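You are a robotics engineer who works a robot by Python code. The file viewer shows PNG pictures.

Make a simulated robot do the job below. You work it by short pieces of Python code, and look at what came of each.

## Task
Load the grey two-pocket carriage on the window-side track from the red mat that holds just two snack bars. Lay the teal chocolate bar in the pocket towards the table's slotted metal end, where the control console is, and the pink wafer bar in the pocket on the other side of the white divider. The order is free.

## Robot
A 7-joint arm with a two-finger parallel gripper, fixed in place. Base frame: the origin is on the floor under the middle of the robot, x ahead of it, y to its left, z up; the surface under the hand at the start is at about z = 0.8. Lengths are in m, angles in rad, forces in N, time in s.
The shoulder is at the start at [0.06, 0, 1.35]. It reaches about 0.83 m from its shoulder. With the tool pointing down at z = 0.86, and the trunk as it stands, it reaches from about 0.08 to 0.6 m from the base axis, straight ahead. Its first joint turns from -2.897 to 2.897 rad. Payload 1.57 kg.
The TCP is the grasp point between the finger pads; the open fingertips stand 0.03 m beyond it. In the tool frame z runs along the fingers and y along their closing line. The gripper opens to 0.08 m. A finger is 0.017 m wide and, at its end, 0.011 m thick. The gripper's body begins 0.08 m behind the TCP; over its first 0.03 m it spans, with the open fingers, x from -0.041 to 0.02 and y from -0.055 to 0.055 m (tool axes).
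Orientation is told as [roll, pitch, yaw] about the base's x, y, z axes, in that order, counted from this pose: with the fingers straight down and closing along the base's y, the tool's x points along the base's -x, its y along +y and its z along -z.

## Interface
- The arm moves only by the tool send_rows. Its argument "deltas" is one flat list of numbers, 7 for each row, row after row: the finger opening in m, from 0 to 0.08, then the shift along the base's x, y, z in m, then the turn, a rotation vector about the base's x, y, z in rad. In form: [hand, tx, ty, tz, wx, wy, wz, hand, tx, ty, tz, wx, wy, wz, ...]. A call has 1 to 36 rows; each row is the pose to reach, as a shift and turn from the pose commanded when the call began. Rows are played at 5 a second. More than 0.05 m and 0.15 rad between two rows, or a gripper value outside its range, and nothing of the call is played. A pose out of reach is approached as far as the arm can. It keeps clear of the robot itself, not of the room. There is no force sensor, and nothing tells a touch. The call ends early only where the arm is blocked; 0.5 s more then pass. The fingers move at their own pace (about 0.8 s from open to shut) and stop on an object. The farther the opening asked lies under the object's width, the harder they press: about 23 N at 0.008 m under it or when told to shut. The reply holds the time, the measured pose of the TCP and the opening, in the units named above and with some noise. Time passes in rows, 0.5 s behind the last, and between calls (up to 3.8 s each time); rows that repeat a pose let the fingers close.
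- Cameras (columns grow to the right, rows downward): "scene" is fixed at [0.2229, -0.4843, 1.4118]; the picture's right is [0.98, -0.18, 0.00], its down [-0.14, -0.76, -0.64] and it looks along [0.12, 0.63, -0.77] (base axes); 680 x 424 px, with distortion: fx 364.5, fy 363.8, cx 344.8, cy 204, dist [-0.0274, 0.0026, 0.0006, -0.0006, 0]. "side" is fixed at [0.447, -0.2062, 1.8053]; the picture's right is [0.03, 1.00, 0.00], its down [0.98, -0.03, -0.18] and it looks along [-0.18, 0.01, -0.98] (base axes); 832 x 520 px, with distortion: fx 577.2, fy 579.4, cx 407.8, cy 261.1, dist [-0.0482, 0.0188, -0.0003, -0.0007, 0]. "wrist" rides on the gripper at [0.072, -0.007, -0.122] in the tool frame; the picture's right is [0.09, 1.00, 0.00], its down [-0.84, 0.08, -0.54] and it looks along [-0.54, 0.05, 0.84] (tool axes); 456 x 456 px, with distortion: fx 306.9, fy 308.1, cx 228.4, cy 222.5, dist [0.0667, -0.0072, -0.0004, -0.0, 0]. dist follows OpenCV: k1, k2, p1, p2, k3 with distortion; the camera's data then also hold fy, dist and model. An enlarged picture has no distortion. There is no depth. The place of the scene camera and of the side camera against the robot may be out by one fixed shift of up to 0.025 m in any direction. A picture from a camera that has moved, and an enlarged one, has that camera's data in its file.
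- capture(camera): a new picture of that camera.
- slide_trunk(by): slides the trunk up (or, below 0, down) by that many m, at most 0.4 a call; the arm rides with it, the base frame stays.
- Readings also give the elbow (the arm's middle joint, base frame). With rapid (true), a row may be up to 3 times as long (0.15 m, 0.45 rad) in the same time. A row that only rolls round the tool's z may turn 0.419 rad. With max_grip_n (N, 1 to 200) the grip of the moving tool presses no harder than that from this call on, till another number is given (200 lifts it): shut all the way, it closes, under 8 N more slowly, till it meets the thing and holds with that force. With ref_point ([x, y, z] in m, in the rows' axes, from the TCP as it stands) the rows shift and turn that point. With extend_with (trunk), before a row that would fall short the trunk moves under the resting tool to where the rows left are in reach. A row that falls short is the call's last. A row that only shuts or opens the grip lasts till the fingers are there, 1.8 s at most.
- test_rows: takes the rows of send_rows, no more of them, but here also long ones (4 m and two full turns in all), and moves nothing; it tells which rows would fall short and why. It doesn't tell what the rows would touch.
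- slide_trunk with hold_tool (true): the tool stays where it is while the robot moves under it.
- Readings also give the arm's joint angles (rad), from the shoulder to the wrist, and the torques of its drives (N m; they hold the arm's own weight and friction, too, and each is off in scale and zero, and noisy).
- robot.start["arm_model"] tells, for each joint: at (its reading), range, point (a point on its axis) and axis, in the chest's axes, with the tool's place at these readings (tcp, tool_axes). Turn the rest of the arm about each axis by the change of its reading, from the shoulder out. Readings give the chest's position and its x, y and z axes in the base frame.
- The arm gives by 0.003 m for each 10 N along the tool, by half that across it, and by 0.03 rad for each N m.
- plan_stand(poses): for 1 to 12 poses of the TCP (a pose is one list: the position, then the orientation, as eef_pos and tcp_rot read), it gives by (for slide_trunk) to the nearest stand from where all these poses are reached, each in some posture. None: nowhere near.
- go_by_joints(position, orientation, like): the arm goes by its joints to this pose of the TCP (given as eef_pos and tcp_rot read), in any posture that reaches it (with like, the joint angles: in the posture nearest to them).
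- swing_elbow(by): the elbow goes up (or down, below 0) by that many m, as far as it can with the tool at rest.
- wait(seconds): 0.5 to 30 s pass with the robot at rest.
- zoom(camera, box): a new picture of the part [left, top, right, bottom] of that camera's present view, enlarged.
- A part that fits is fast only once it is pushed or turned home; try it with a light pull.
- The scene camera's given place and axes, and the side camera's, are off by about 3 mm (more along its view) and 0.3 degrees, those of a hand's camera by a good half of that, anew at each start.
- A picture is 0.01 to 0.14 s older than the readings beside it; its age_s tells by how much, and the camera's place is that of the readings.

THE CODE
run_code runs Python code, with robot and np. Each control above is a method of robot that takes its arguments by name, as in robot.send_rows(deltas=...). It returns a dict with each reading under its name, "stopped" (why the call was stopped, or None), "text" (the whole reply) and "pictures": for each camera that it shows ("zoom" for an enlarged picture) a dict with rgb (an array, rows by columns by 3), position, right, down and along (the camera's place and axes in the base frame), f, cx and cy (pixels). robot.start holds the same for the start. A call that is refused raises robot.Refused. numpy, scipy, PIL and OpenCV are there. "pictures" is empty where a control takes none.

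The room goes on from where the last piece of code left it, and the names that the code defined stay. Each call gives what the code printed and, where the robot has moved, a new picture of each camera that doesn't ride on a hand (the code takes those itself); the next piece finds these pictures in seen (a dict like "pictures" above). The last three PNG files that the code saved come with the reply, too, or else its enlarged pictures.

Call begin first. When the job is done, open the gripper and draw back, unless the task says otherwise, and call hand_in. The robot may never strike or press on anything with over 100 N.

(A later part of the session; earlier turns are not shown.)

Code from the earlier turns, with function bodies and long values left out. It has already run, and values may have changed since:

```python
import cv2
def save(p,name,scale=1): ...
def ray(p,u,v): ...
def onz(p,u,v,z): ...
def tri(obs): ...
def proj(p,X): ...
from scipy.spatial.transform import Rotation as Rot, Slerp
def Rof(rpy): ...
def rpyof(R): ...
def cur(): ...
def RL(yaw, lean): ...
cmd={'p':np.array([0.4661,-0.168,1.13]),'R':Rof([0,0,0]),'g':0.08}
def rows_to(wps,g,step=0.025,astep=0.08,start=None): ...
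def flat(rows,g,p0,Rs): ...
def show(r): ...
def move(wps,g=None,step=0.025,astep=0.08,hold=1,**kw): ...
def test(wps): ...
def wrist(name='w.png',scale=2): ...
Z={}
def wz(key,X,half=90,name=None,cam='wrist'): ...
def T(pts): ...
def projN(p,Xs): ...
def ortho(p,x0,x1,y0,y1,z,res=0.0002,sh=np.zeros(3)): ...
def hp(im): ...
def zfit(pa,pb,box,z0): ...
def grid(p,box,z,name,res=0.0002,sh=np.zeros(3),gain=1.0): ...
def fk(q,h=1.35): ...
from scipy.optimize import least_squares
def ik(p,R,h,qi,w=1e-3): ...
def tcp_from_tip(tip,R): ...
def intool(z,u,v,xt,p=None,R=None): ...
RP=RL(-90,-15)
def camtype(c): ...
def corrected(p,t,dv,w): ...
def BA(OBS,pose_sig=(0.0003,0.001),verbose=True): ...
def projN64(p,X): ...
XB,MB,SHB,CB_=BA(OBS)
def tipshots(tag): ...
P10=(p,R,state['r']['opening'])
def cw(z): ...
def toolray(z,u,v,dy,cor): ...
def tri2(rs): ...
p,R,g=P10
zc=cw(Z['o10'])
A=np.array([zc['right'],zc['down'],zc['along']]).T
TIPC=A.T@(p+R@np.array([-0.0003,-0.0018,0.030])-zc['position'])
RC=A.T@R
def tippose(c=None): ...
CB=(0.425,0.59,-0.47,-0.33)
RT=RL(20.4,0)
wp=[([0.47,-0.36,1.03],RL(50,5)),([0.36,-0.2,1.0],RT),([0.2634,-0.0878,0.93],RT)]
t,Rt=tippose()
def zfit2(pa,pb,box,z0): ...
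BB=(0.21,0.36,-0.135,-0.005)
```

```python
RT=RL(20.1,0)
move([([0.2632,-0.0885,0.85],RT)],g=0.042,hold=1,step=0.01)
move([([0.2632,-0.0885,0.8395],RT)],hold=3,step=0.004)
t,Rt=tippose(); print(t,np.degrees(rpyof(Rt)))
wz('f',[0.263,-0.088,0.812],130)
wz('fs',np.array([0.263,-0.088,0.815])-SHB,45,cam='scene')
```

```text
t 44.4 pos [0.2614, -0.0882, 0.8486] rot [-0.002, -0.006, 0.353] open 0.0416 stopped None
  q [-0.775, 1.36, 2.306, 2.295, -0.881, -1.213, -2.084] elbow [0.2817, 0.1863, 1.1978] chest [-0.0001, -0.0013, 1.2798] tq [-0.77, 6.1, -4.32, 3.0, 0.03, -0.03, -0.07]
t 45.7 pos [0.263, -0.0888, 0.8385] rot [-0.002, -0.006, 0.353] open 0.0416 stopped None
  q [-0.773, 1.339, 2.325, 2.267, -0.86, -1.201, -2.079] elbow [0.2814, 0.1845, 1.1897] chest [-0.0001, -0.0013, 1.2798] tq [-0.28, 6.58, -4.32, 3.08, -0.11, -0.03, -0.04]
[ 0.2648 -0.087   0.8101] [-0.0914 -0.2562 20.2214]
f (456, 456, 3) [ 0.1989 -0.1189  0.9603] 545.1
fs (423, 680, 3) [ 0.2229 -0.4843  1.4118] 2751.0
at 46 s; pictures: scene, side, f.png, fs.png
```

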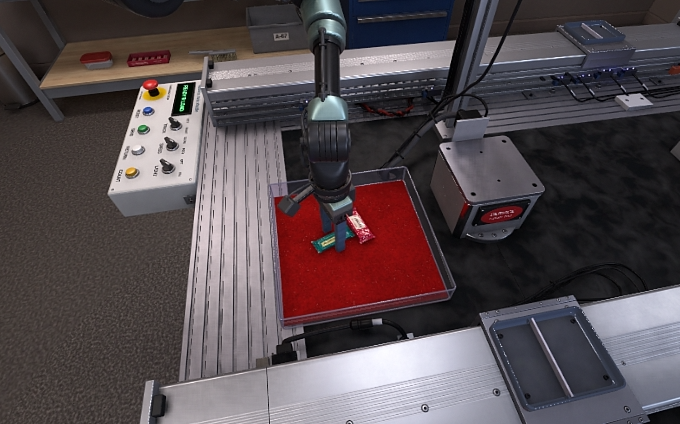

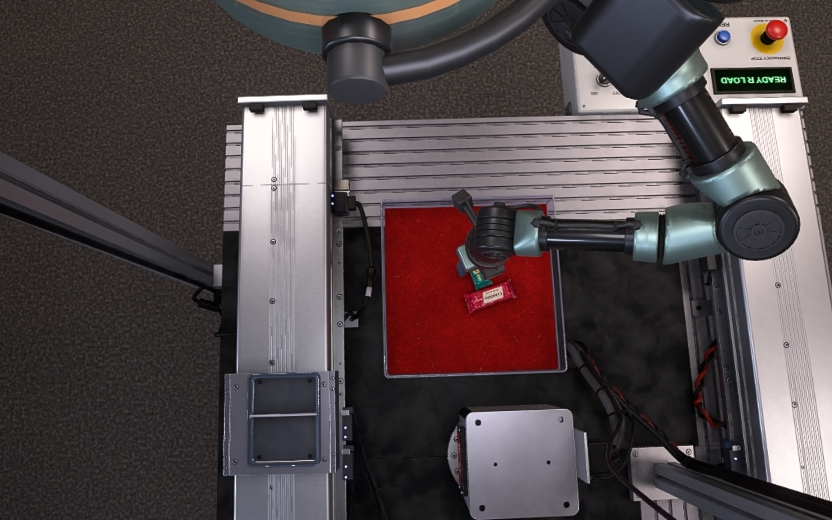

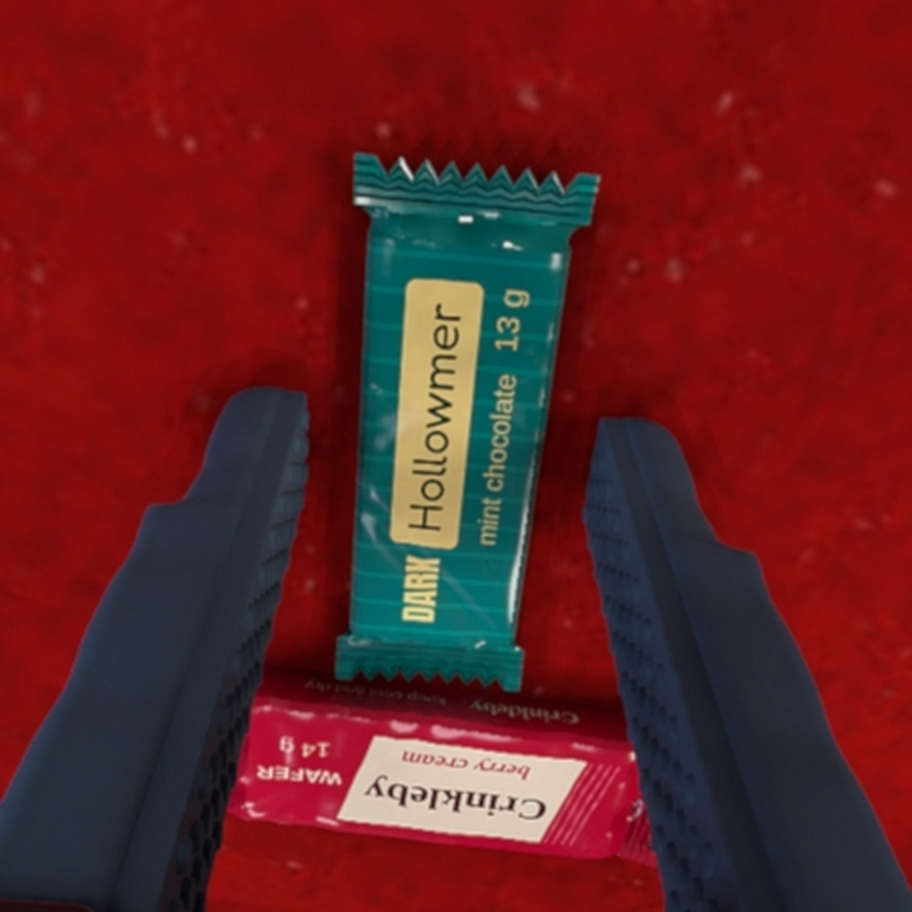

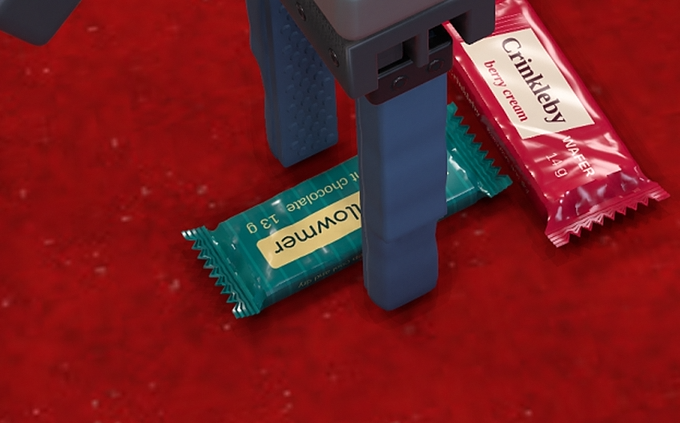

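```python
move([([0.2622,-0.0888,0.838],RT)],hold=2)
t,Rt=tippose(); print(t,np.degrees(rpyof(Rt)))
r=move([(cmd['p'],cmd['R'])],g=0.0,hold=6,max_grip_n=7)
t,Rt=tippose(); print(t,np.degrees(rpyof(Rt))); tg=t.copy()
wz('g',t,130)
move([(cmd['p']+[0,0,0.03],cmd['R'])],hold=2,step=0.008)
t,Rt=tippose(); print(t,np.degrees(rpyof(Rt)))
wz('h',t,130)
wz('fs',t-SHB,45,cam='scene')
```

```text
t 46.4 pos [0.2628, -0.0888, 0.8374] rot [-0.002, -0.006, 0.353] open 0.0416 stopped None
  q [-0.775, 1.335, 2.33, 2.265, -0.855, -1.199, -2.079] elbow [0.2798, 0.1849, 1.189] chest [-0.0001, -0.0013, 1.2798] tq [-0.31, 6.06, -4.75, 2.78, 0.02, 0.03, -0.02]
[ 0.2632 -0.0874  0.8092] [-0.1158 -0.2693 20.3222]
t 49.0 pos [0.2628, -0.0888, 0.8373] rot [-0.002, -0.006, 0.353] open 0.0264 stopped None
  q [-0.775, 1.335, 2.33, 2.265, -0.855, -1.199, -2.079] elbow [0.2798, 0.1849, 1.189] chest [-0.0001, -0.0013, 1.2798] tq [-0.84, 6.16, -4.47, 2.68, -0.03, 0.02, -0.02]
[ 0.2632 -0.0874  0.8092] [-0.1143 -0.2699 20.32  ]
g (456, 456, 3) [ 0.1973 -0.1193  0.9594] 545.1
t 50.3 pos [0.2624, -0.0893, 0.866] rot [-0.002, -0.006, 0.353] open 0.0264 stopped None
  q [-0.78, 1.388, 2.272, 2.335, -0.915, -1.234, -2.091] elbow [0.2828, 0.1884, 1.2094] chest [-0.0001, 0.0002, 1.2825] tq [-0.22, 6.09, -4.08, 2.34, 0.0, 0.02, 0.02]
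[ 0.2626 -0.0877  0.8389] [-0.1868 -0.2254 20.2096]
h (456, 456, 3) [ 0.1967 -0.1193  0.9892] 545.1
fs (423, 680, 3) [ 0.2229 -0.4843  1.4118] 2747.0
at 50 s; pictures: scene, side, g.png, h.png, fs.png
```

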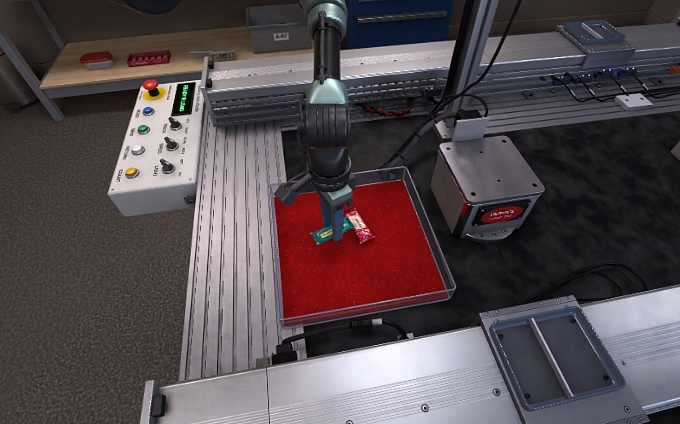

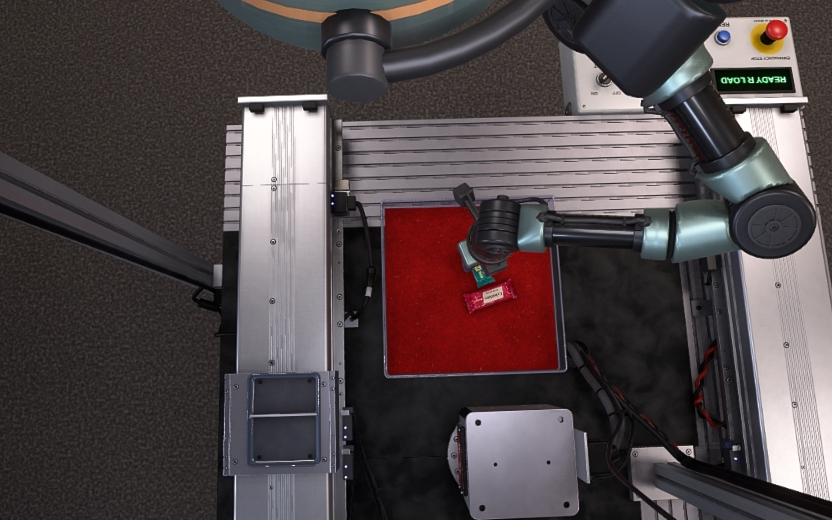

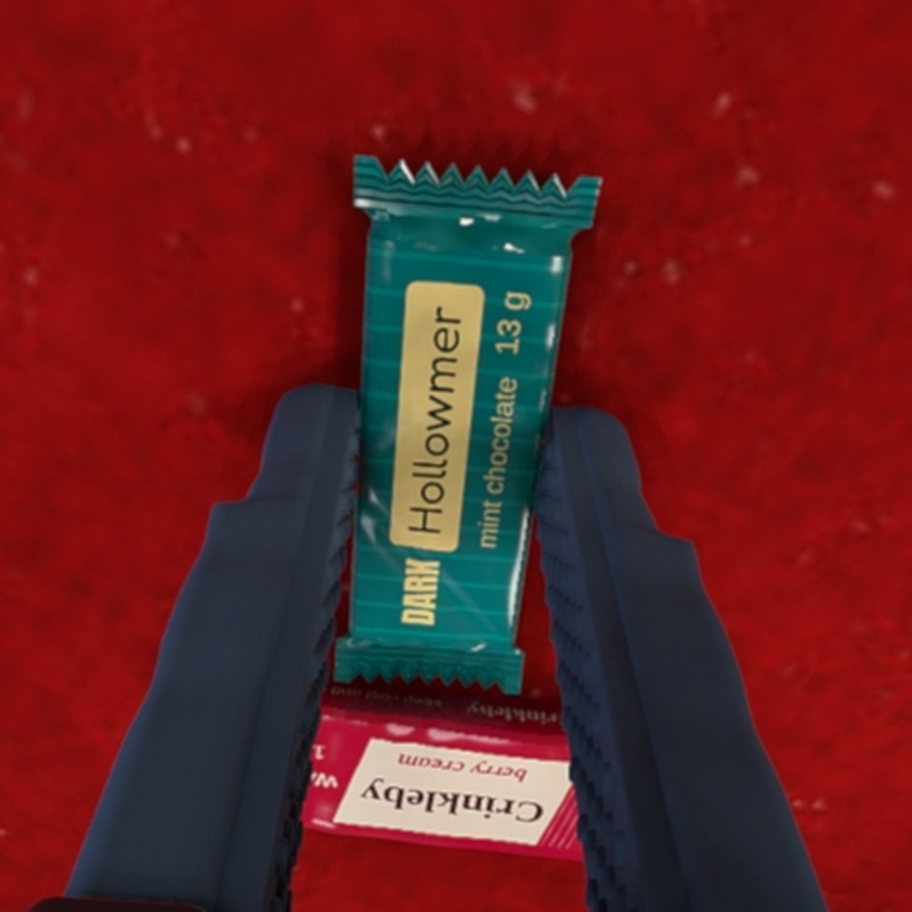

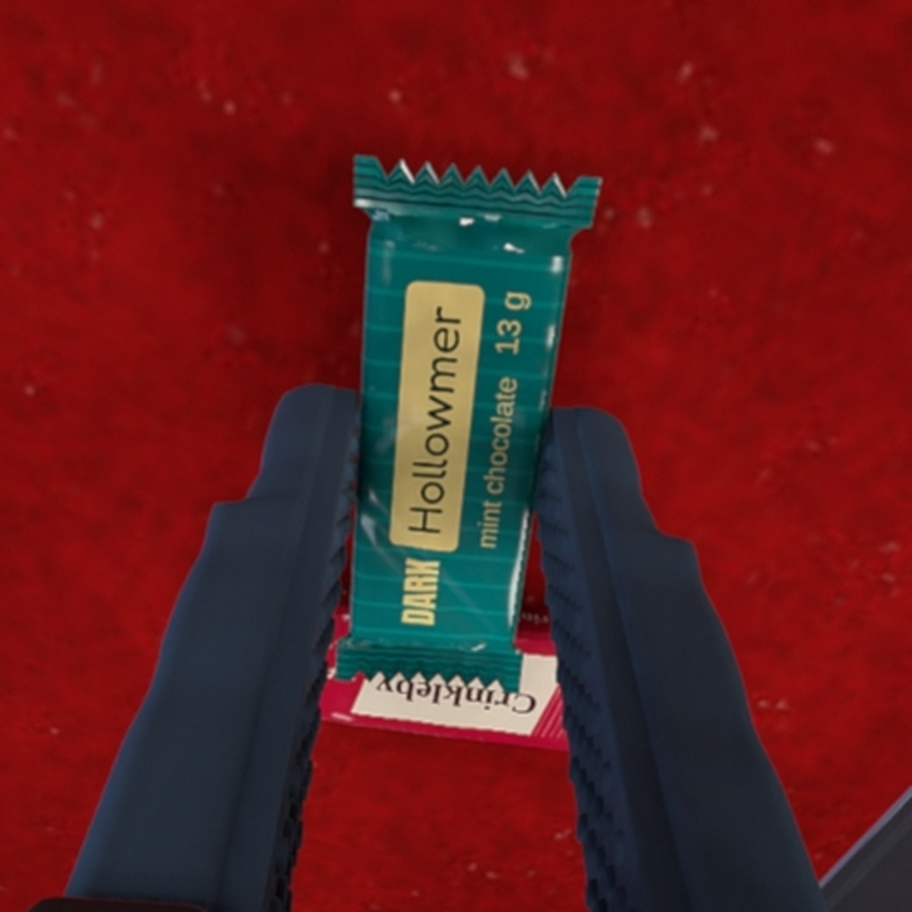

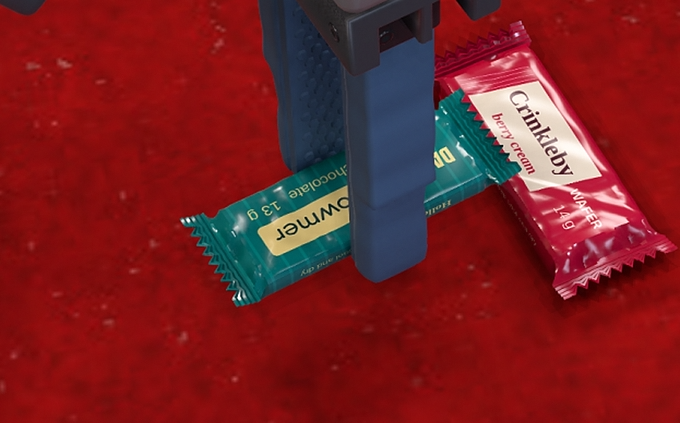

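```python
RQ=RL(-90,0)
wp=[([0.265,-0.09,0.92],RT),([0.35,-0.2,1.02],RL(-30,0)),([0.44,-0.33,1.02],RQ),([0.471,-0.40,1.0],RQ)]
test(wp+[([0.471,-0.40,0.954],RQ)])
move(wp,hold=3,step=0.02,astep=0.07)
t,Rt=tippose(); print(t,np.degrees(rpyof(Rt)))
wz('m',t,150)
wz('fs',np.array([0.48,-0.4,0.94])-SHB,80,cam='scene')
```

```text
every row is in reach
t 58.5 pos [0.4714, -0.3992, 0.9991] rot [0.001, 0.0, -1.572] open 0.0264 stopped None
  q [0.367, 1.501, 1.667, 0.803, -1.588, -1.452, 0.401] elbow [0.3286, -0.1362, 1.2592] chest [-0.0001, 0.0002, 1.2823] tq [0.05, 13.54, -4.52, -0.43, 0.02, 0.01, 0.03]
[ 0.4736 -0.3969  0.9709] [ -0.0353   0.1149 -89.9783]
m (456, 456, 3) [ 0.4663 -0.3251  1.1216] 474.1
fs (423, 680, 3) [ 0.2229 -0.4843  1.4118] 1493.0
at 58 s; pictures: scene, side, m.png, fs.png
```

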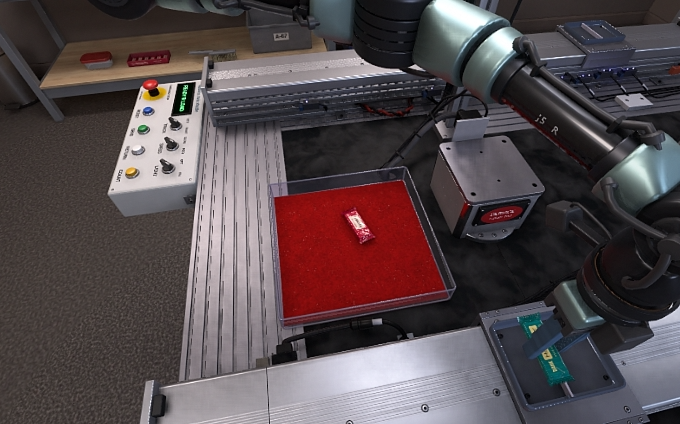

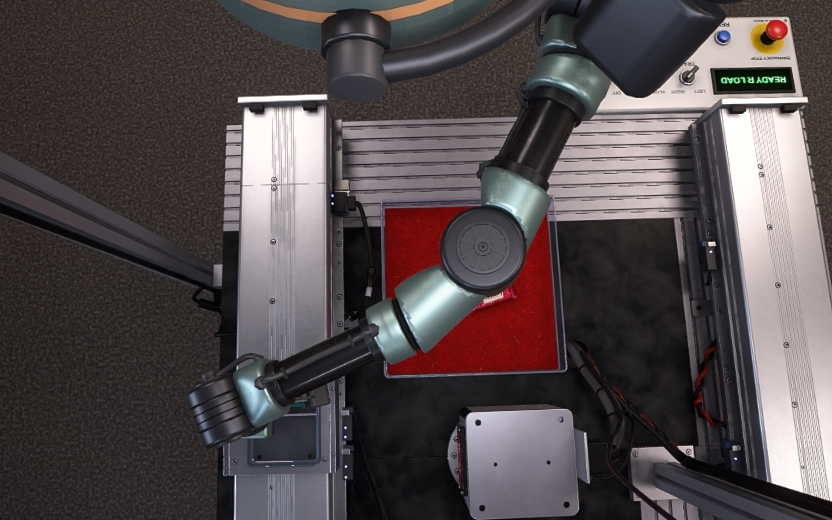

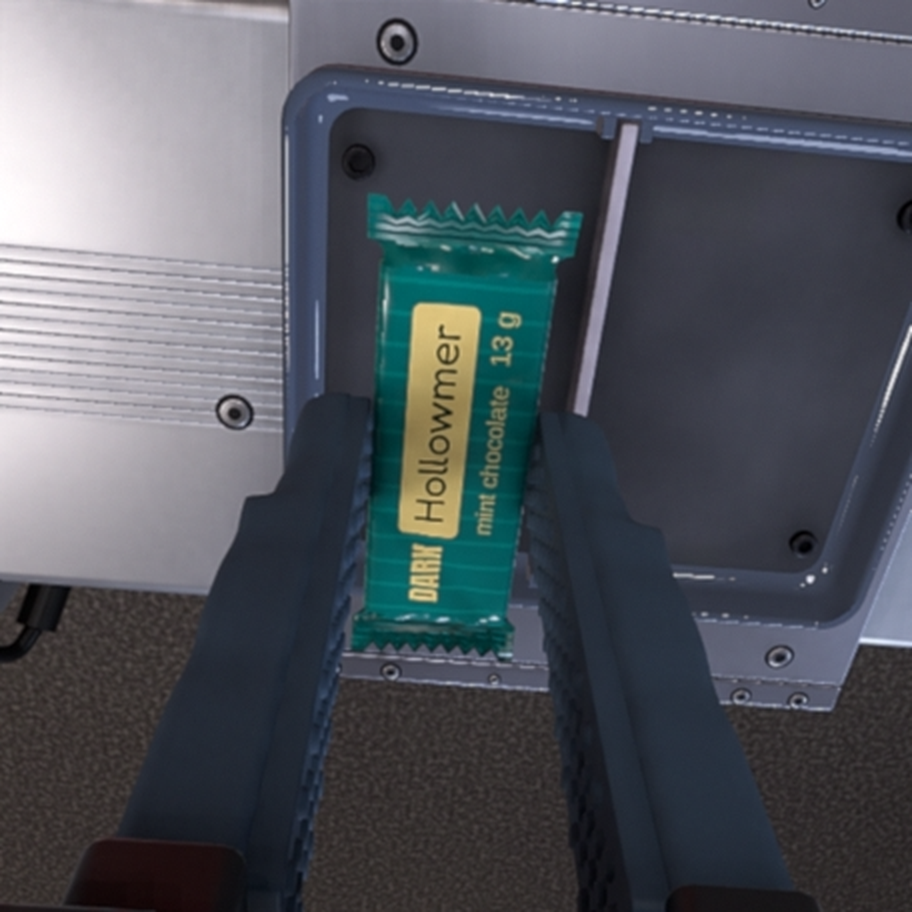

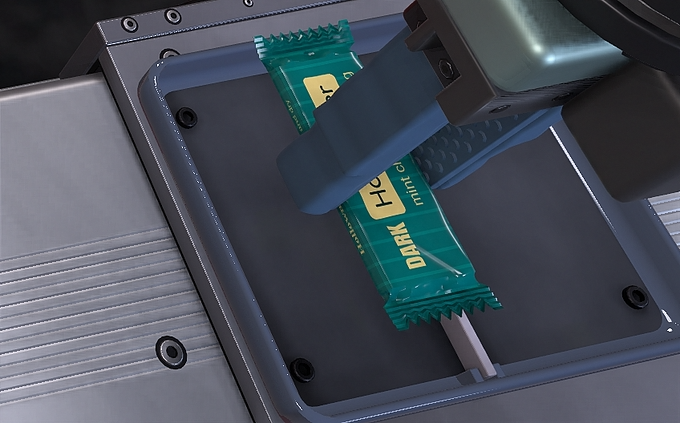

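```python
def camfix(z,pts):
    c=cw(z)
    def f(d):
        q=dict(c); q['position']=c['position']+d
        return np.ravel([np.array(projN64(q,XB[k]))-[(u-.5)/2,(v-.5)/2] for k,(u,v) in pts.items()])
    s=least_squares(f,np.zeros(3),x_scale=0.001); print('camfix',s.x,'rms',np.sqrt(np.mean(s.fun**2))); return s.x
d=camfix(Z['m'],dict(b1=(358,161),b4=(803,544),d1=(629,125),t1=(234,411),p1=(779,657)))
t,Rt=tippose(Z['m']); t=t+d; print(t)
goal=np.array([0.4712,-0.3997,0.941])
move([(cmd['p']+goal-t,RQ)],hold=3,step=0.008)
t,Rt=tippose(); print(t,np.degrees(rpyof(Rt)))
wz('n',t,150)
wz('fs',np.array([0.48,-0.4,0.93])-SHB,80,cam='scene')
```

```text
camfix [-0.0003 -0.0012 -0.0002] rms 0.2780330244894246
[ 0.4733 -0.3981  0.9707]
t 59.9 pos [0.4692, -0.4, 0.9692] rot [0.001, 0.0, -1.572] open 0.0264 stopped None
  q [0.387, 1.447, 1.672, 0.77, -1.559, -1.41, 0.408] elbow [0.3216, -0.1376, 1.2445] chest [-0.0001, 0.0002, 1.2823] tq [0.16, 13.21, -5.16, -0.21, 0.05, 0.03, -0.03]
[ 0.4702 -0.4009  0.9412] [ -0.0336  -0.0189 -90.0028]
n (456, 456, 3) [ 0.4629 -0.3287  1.0917] 474.1
fs (423, 680, 3) [ 0.2229 -0.4843  1.4118] 1493.8
at 60 s; pictures: scene, side, n.png, fs.png
```

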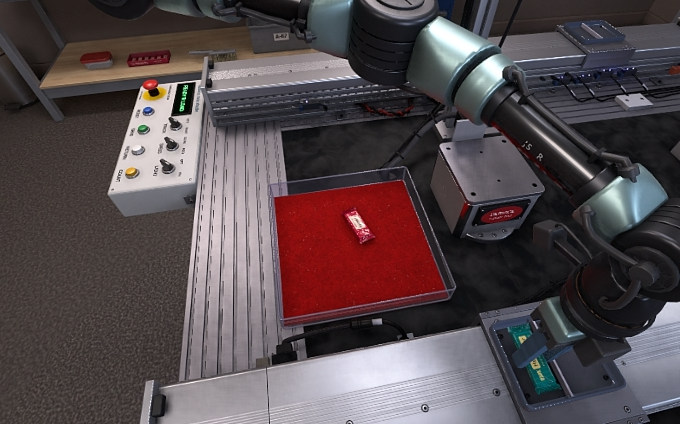

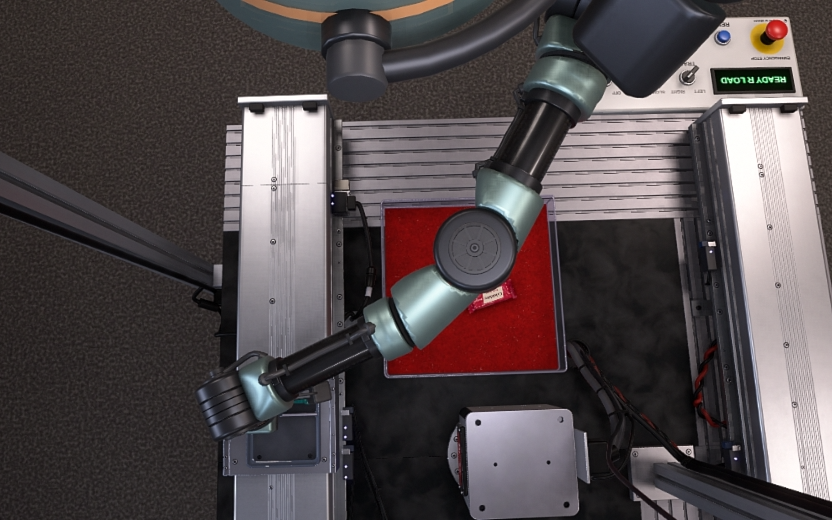

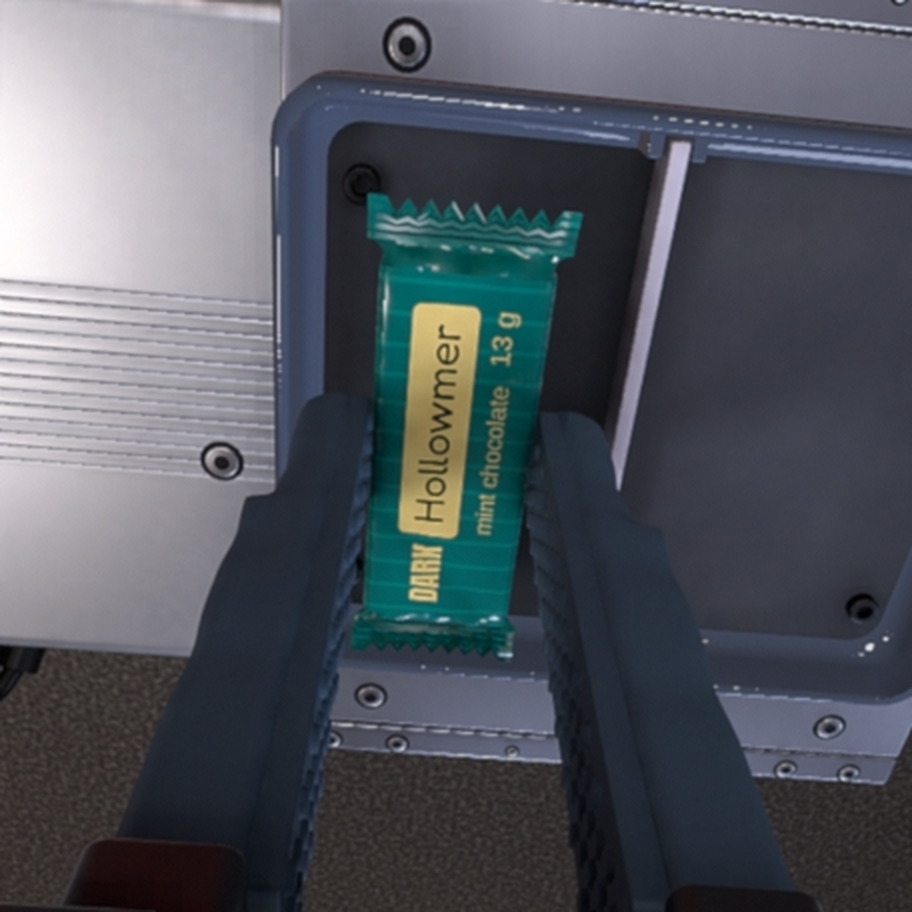

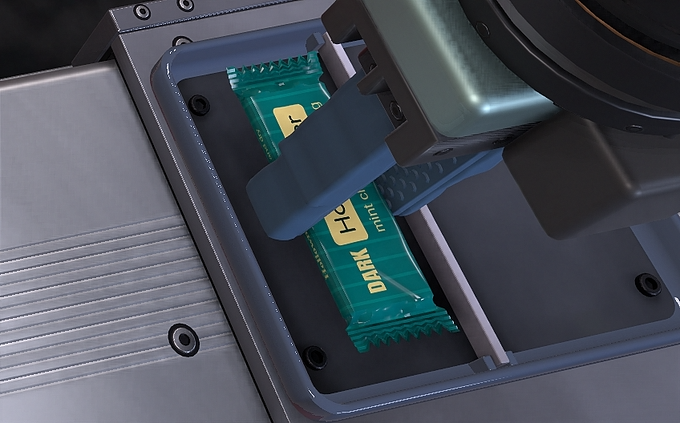

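```python
d=camfix(Z['n'],dict(b1=(361,184),b4=(861,609),d1=(680,141),t1=(222,461),p1=(828,727),p3=(371,695)))
t,Rt=tippose(Z['n']); t=t+d; print(t)
goal=np.array([0.4718,-0.3997,0.9275])
dl=goal-t
move([(cmd['p']+[dl[0],dl[1],-0.002],RQ),(cmd['p']+dl,RQ)],hold=3,step=0.003)
t,Rt=tippose(); print(t,np.degrees(rpyof(Rt)))
wz('n',t,150)
wz('fs',np.array([0.48,-0.4,0.93])-SHB,80,cam='scene')
```

```text
camfix [0.0002 0.0011 0.0003] rms 0.34362391598424114
[ 0.4703 -0.3998  0.9414]
t 61.6 pos [0.4696, -0.4001, 0.9548] rot [-0.001, 0.0, -1.572] open 0.0264 stopped None
  q [0.403, 1.421, 1.672, 0.728, -1.546, -1.391, 0.429] elbow [0.32, -0.1453, 1.2357] chest [-0.0001, 0.0002, 1.2823] tq [-0.33, 13.61, -4.77, 0.1, -0.02, -0.04, -0.01]
[ 0.4717 -0.4003  0.9266] [ -0.0029  -0.0342 -90.0312]
n (456, 456, 3) [ 0.4644 -0.3281  1.0771] 474.1
fs (423, 680, 3) [ 0.2229 -0.4843  1.4118] 1493.8
at 62 s; pictures: scene, side, n.png, fs.png
```

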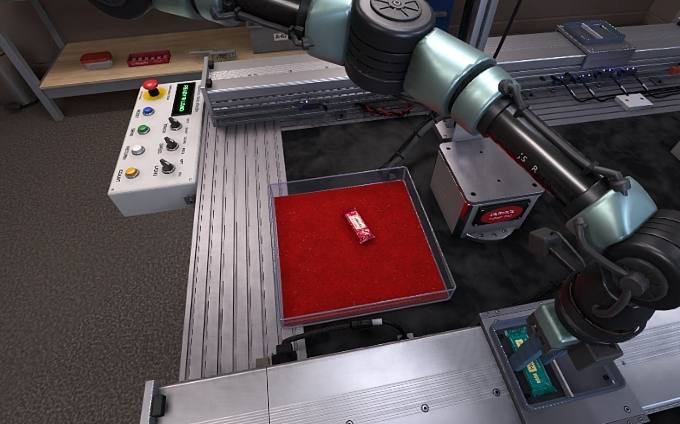

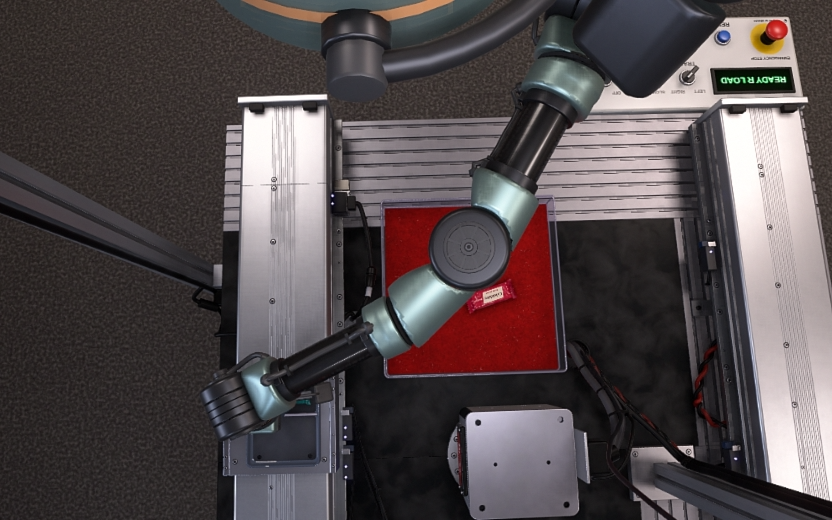

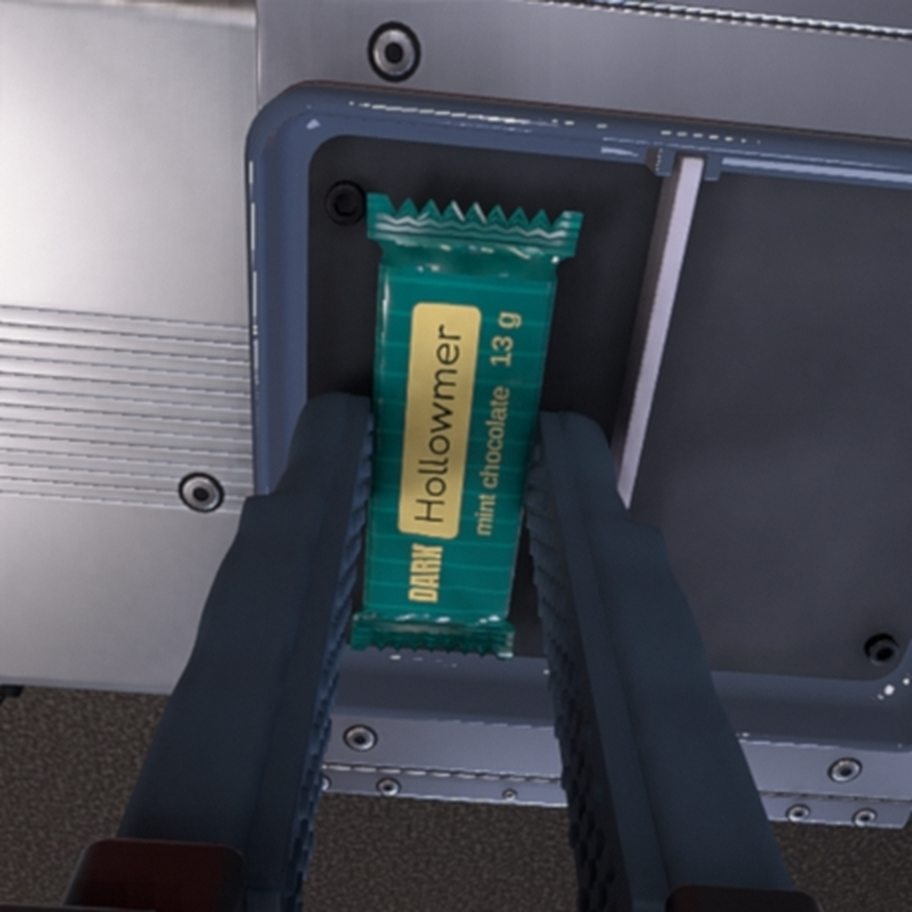

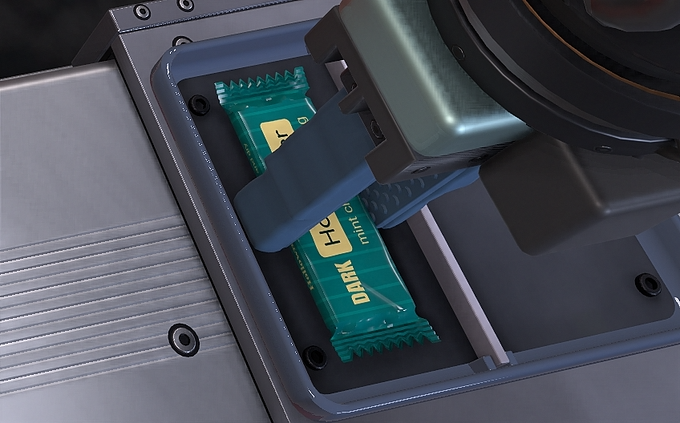

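```python
move([(cmd['p']+[-0.0002,0,-0.0022],RQ)],hold=3,step=0.002)
t,Rt=tippose(); print(t,np.degrees(rpyof(Rt)))
move([(cmd['p'],RQ)],g=0.031,hold=4)
t,Rt=tippose(); print(t,np.degrees(rpyof(Rt)))
wz('n',t,150)
wz('fs',np.array([0.48,-0.4,0.93])-SHB,80,cam='scene')
```

```text
t 62.7 pos [0.4705, -0.4006, 0.953] rot [-0.001, 0.0, -1.572] open 0.0264 stopped None
  q [0.407, 1.415, 1.672, 0.723, -1.545, -1.388, 0.433] elbow [0.32, -0.1465, 1.2345] chest [-0.0001, 0.0002, 1.2823] tq [-0.5, 13.59, -4.67, -0.2, -0.11, -0.09, -0.06]
[ 0.4715 -0.399   0.9243] [ -0.128    0.0351 -90.0099]
t 64.1 pos [0.4705, -0.4006, 0.953] rot [-0.001, 0.0, -1.572] open 0.0305 stopped None
  q [0.407, 1.415, 1.672, 0.723, -1.545, -1.388, 0.433] elbow [0.32, -0.1465, 1.2345] chest [-0.0001, 0.0002, 1.2823] tq [-0.64, 13.9, -4.47, -0.09, -0.06, -0.04, -0.03]
[ 0.4715 -0.399   0.9243] [ -0.1321   0.0324 -90.0047]
n (456, 456, 3) [ 0.4645 -0.327   1.0749] 474.1
fs (423, 680, 3) [ 0.2229 -0.4843  1.4118] 1493.8
at 64 s; pictures: scene, side, n.png, fs.png
```

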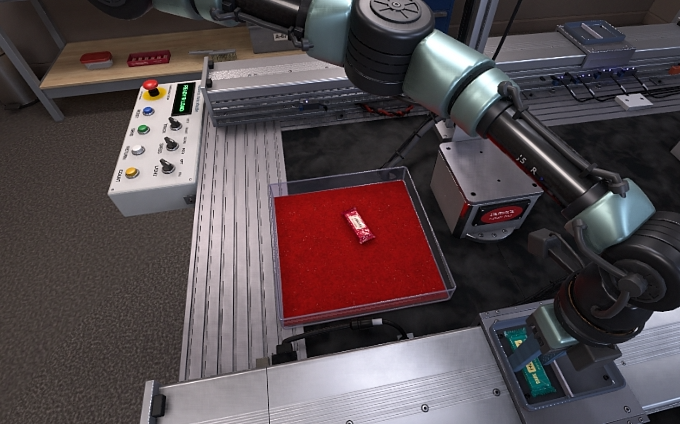

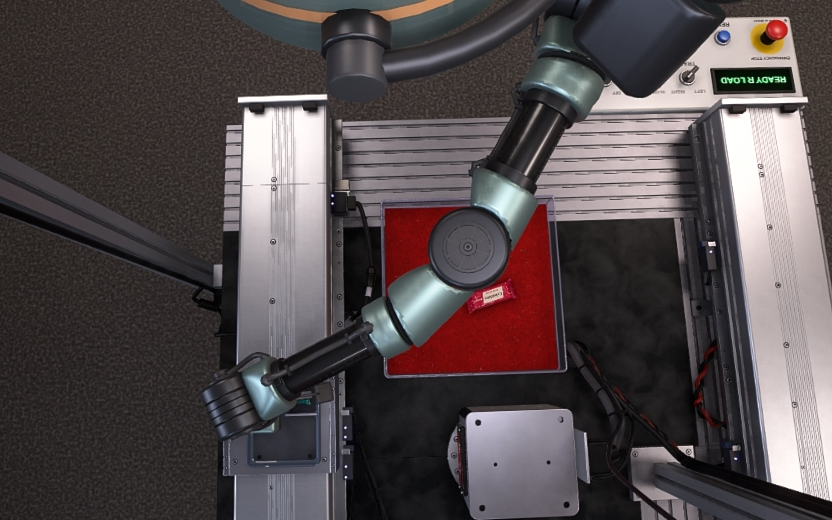

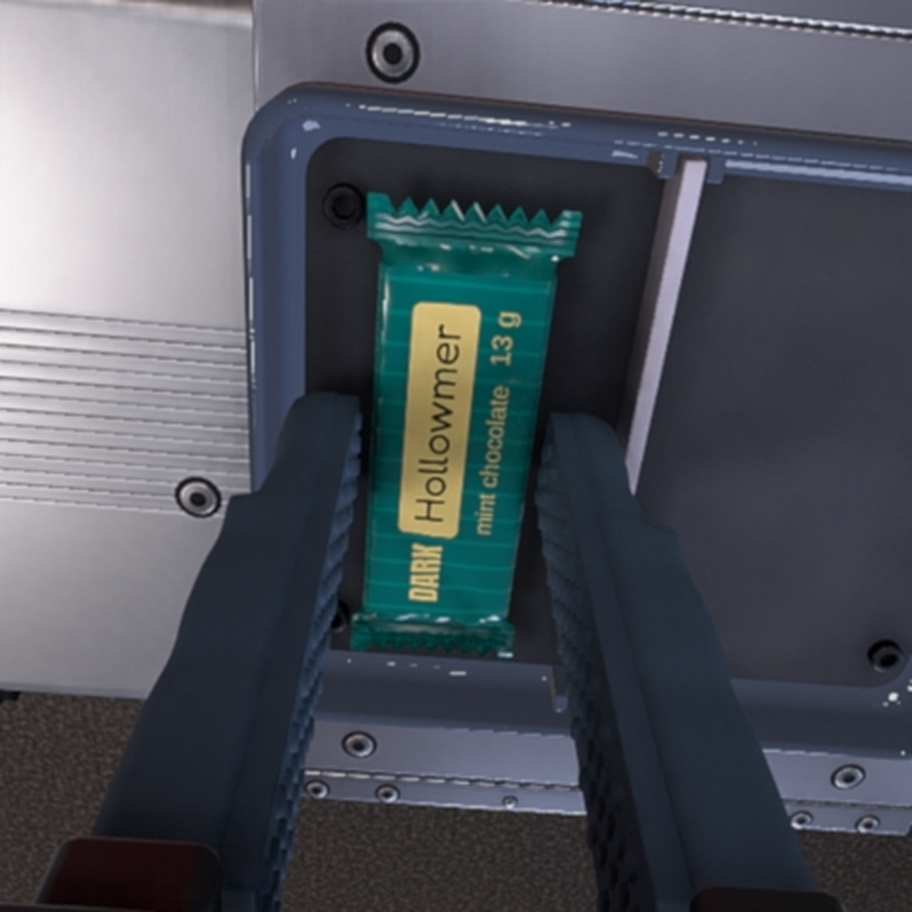

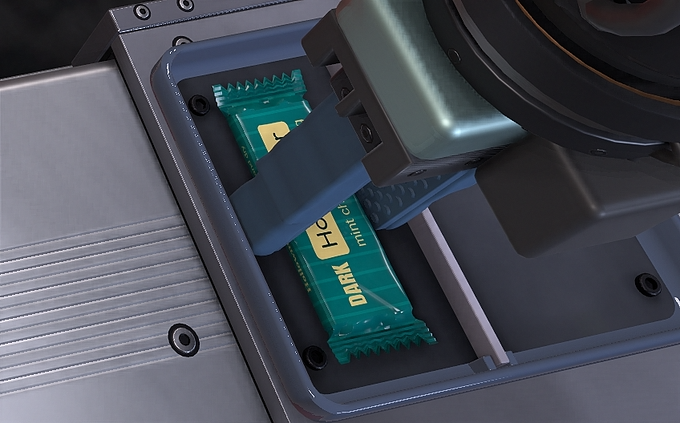

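```python
move([(cmd['p']+[0,0,0.02],RQ)],hold=0,step=0.004)
move([(cmd['p']+[0,0.01,0.04],RQ)],hold=1,step=0.015)
LE=-15
RP=RL(-90,LE)
test([(tcp_from_tip([0.535,-0.401,0.98],RP),RP),(tcp_from_tip([0.535,-0.401,0.926],RP),RP)])
RK=RL(-73.3,LE)
wp=[([0.42,-0.28,1.02],RL(-85,-8)),([0.34,-0.13,0.98],RK),(tcp_from_tip([0.3175,-0.065,0.875],RK),RK)]
test(wp+[(tcp_from_tip([0.3175,-0.065,0.811],RK),RK)])
wz('fs',np.array([0.48,-0.4,0.93])-SHB,80,cam='scene')
```

```text
t 65.6 pos [0.4694, -0.4009, 0.9726] rot [0.001, -0.002, -1.572] open 0.0305 stopped None
  q [0.387, 1.475, 1.709, 0.771, -1.604, -1.403, 0.41] elbow [0.3254, -0.1406, 1.2473] chest [0.0, 0.0005, 1.2805] tq [-0.26, 13.74, -4.77, -1.01, -0.04, -0.07, -0.01]
t 66.7 pos [0.4724, -0.3901, 1.0138] rot [0.001, 0.0, -1.57] open 0.0305 stopped None
  q [0.319, 1.538, 1.67, 0.881, -1.609, -1.47, 0.37] elbow [0.3343, -0.1232, 1.2664] chest [0.0, 0.0005, 1.2805] tq [0.08, 12.92, -5.09, -0.74, -0.09, -0.13, 0.02]
every row is in reach
every row is in reach
fs (423, 680, 3) [ 0.2229 -0.4843  1.4118] 1493.8
at 67 s; pictures: scene, side, fs.png
```

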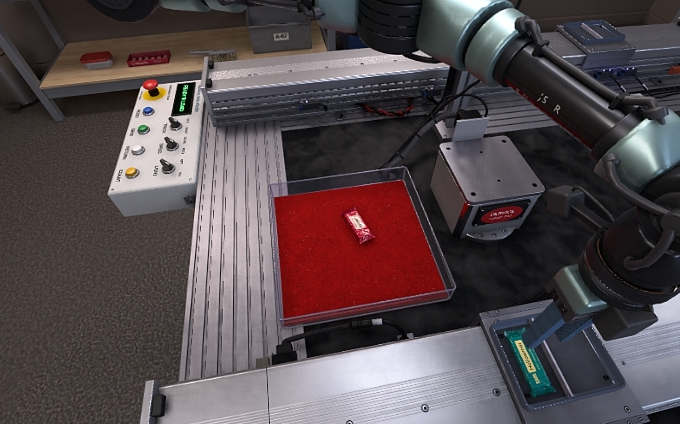

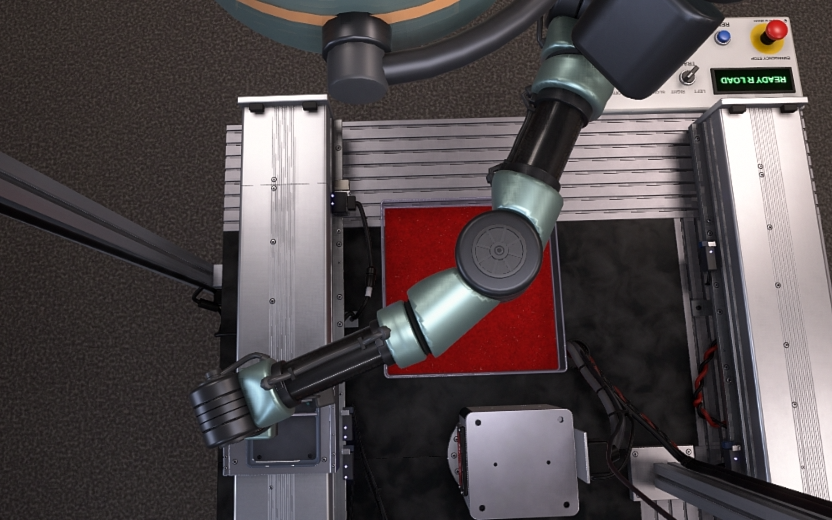

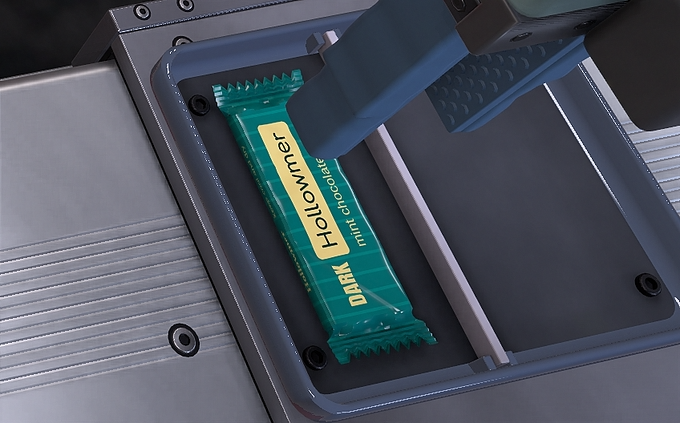

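```python
move(wp,g=0.055,hold=3)
t,Rt=tippose(); print(t,np.degrees(rpyof(Rt)))
wz('p',[0.3175,-0.065,0.815],110)
PB=(0.26,0.38,-0.13,0.0)
grid(cw(Z['p']),PB,0.815,'g1.png',gain=1.3)
```

```text
t 70.7 pos [0.3134, -0.0571, 0.9037] rot [-0.005, -0.267, -1.276] open 0.0544 stopped None
  q [-1.15, 1.513, 2.161, 2.365, -1.079, -0.949, -0.049] elbow [0.2063, 0.2623, 1.2384] chest [-0.0002, -0.0009, 1.2726] tq [0.35, 6.6, -5.13, 2.03, -0.06, 0.14, -0.06]
[ 0.3188 -0.0633  0.8758] [ -0.2827 -15.201  -73.0498]
p (456, 456, 3) [0.2807 0.0391 1.0022] 641.4
at 71 s; pictures: scene, side, p.png, g1.png
```

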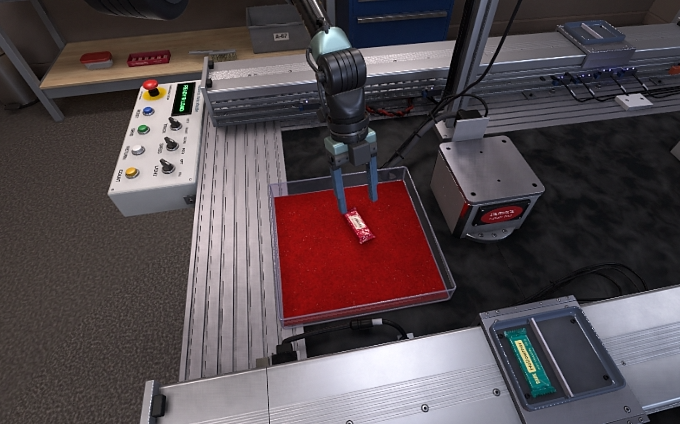

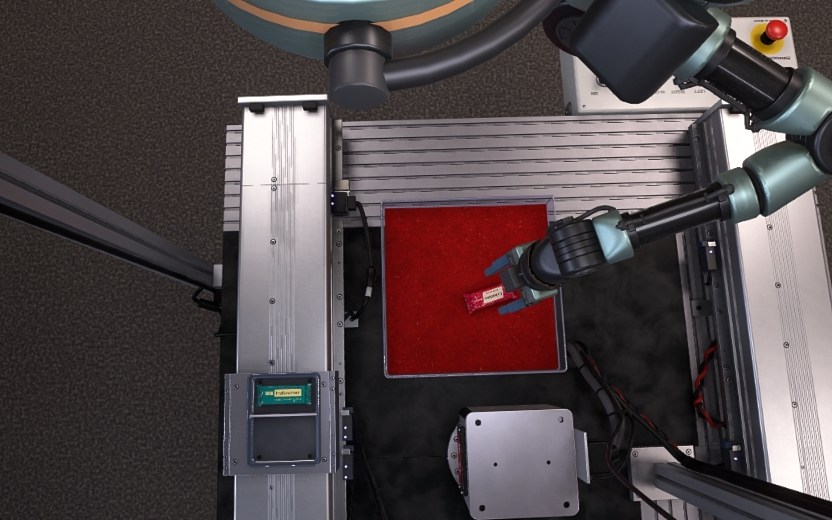

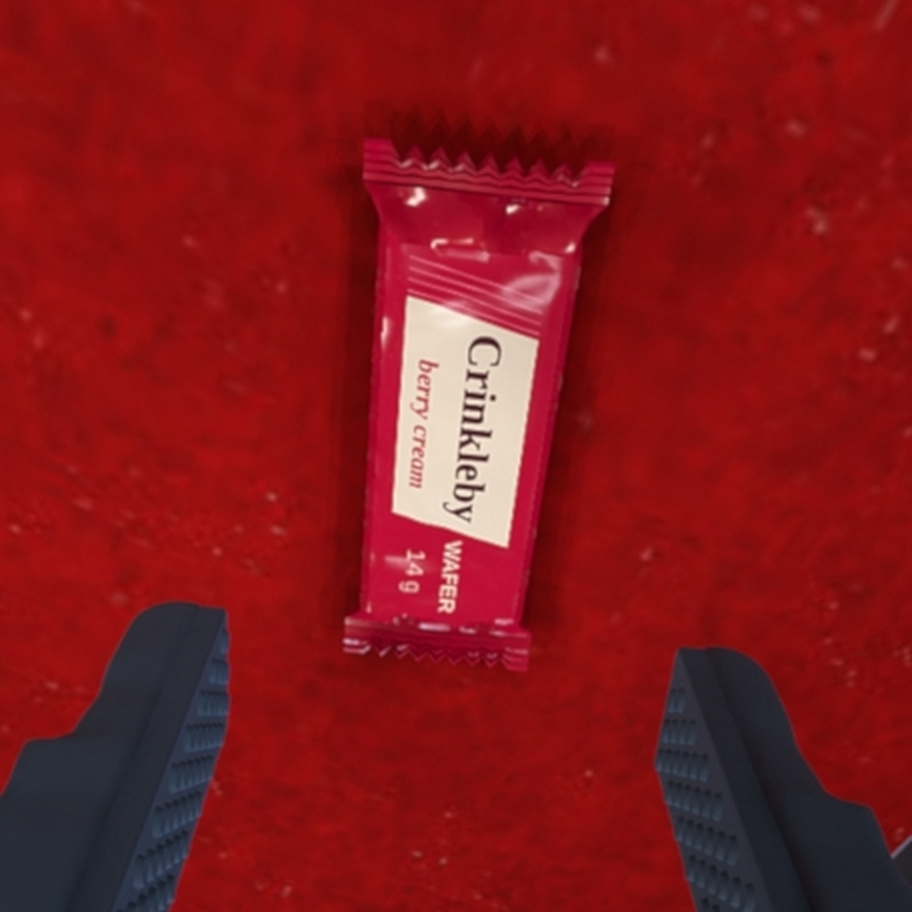

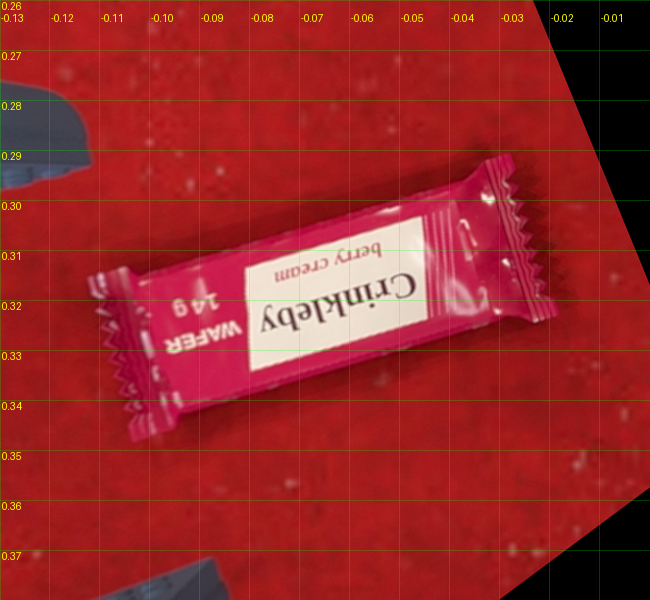

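```python
RK=RL(-73.6,LE)
t,Rt=tippose()
goal=np.array([0.3188,-0.0652,0.828])
move([(cmd['p']+goal-t,RK)],g=0.046,hold=2,step=0.012)
t,Rt=tippose(); print(t,np.degrees(rpyof(Rt)))
goal=np.array([0.3188,-0.0652,0.8112])
move([(cmd['p']+goal-t,RK)],hold=3,step=0.004)
t,Rt=tippose(); print(t,np.degrees(rpyof(Rt)))
wz('q',t,120)
wz('fs',t-SHB,45,cam='scene')
```

```text
t 72.1 pos [0.3156, -0.0574, 0.855] rot [-0.008, -0.267, -1.284] open 0.0461 stopped None
  q [-1.124, 1.408, 2.265, 2.255, -0.965, -0.906, -0.031] elbow [0.2067, 0.2549, 1.2044] chest [-0.0001, -0.001, 1.2726] tq [0.06, 5.89, -4.63, 2.47, 0.12, 0.14, -0.05]
[ 0.3182 -0.0645  0.828 ] [ -0.4765 -15.2375 -73.4248]
t 73.8 pos [0.3163, -0.0586, 0.8383] rot [-0.008, -0.267, -1.284] open 0.0461 stopped None
  q [-1.114, 1.37, 2.295, 2.206, -0.932, -0.888, -0.024] elbow [0.2097, 0.251, 1.1915] chest [-0.0001, -0.001, 1.2726] tq [-0.27, 6.04, -4.77, 2.36, 0.04, 0.22, -0.03]
[ 0.3199 -0.0657  0.8103] [ -0.3824 -15.2922 -73.517 ]
q (456, 456, 3) [0.2828 0.0373 0.9365] 589.6
fs (423, 680, 3) [ 0.2229 -0.4843  1.4118] 2747.0
at 74 s; pictures: scene, side, q.png, fs.png
```

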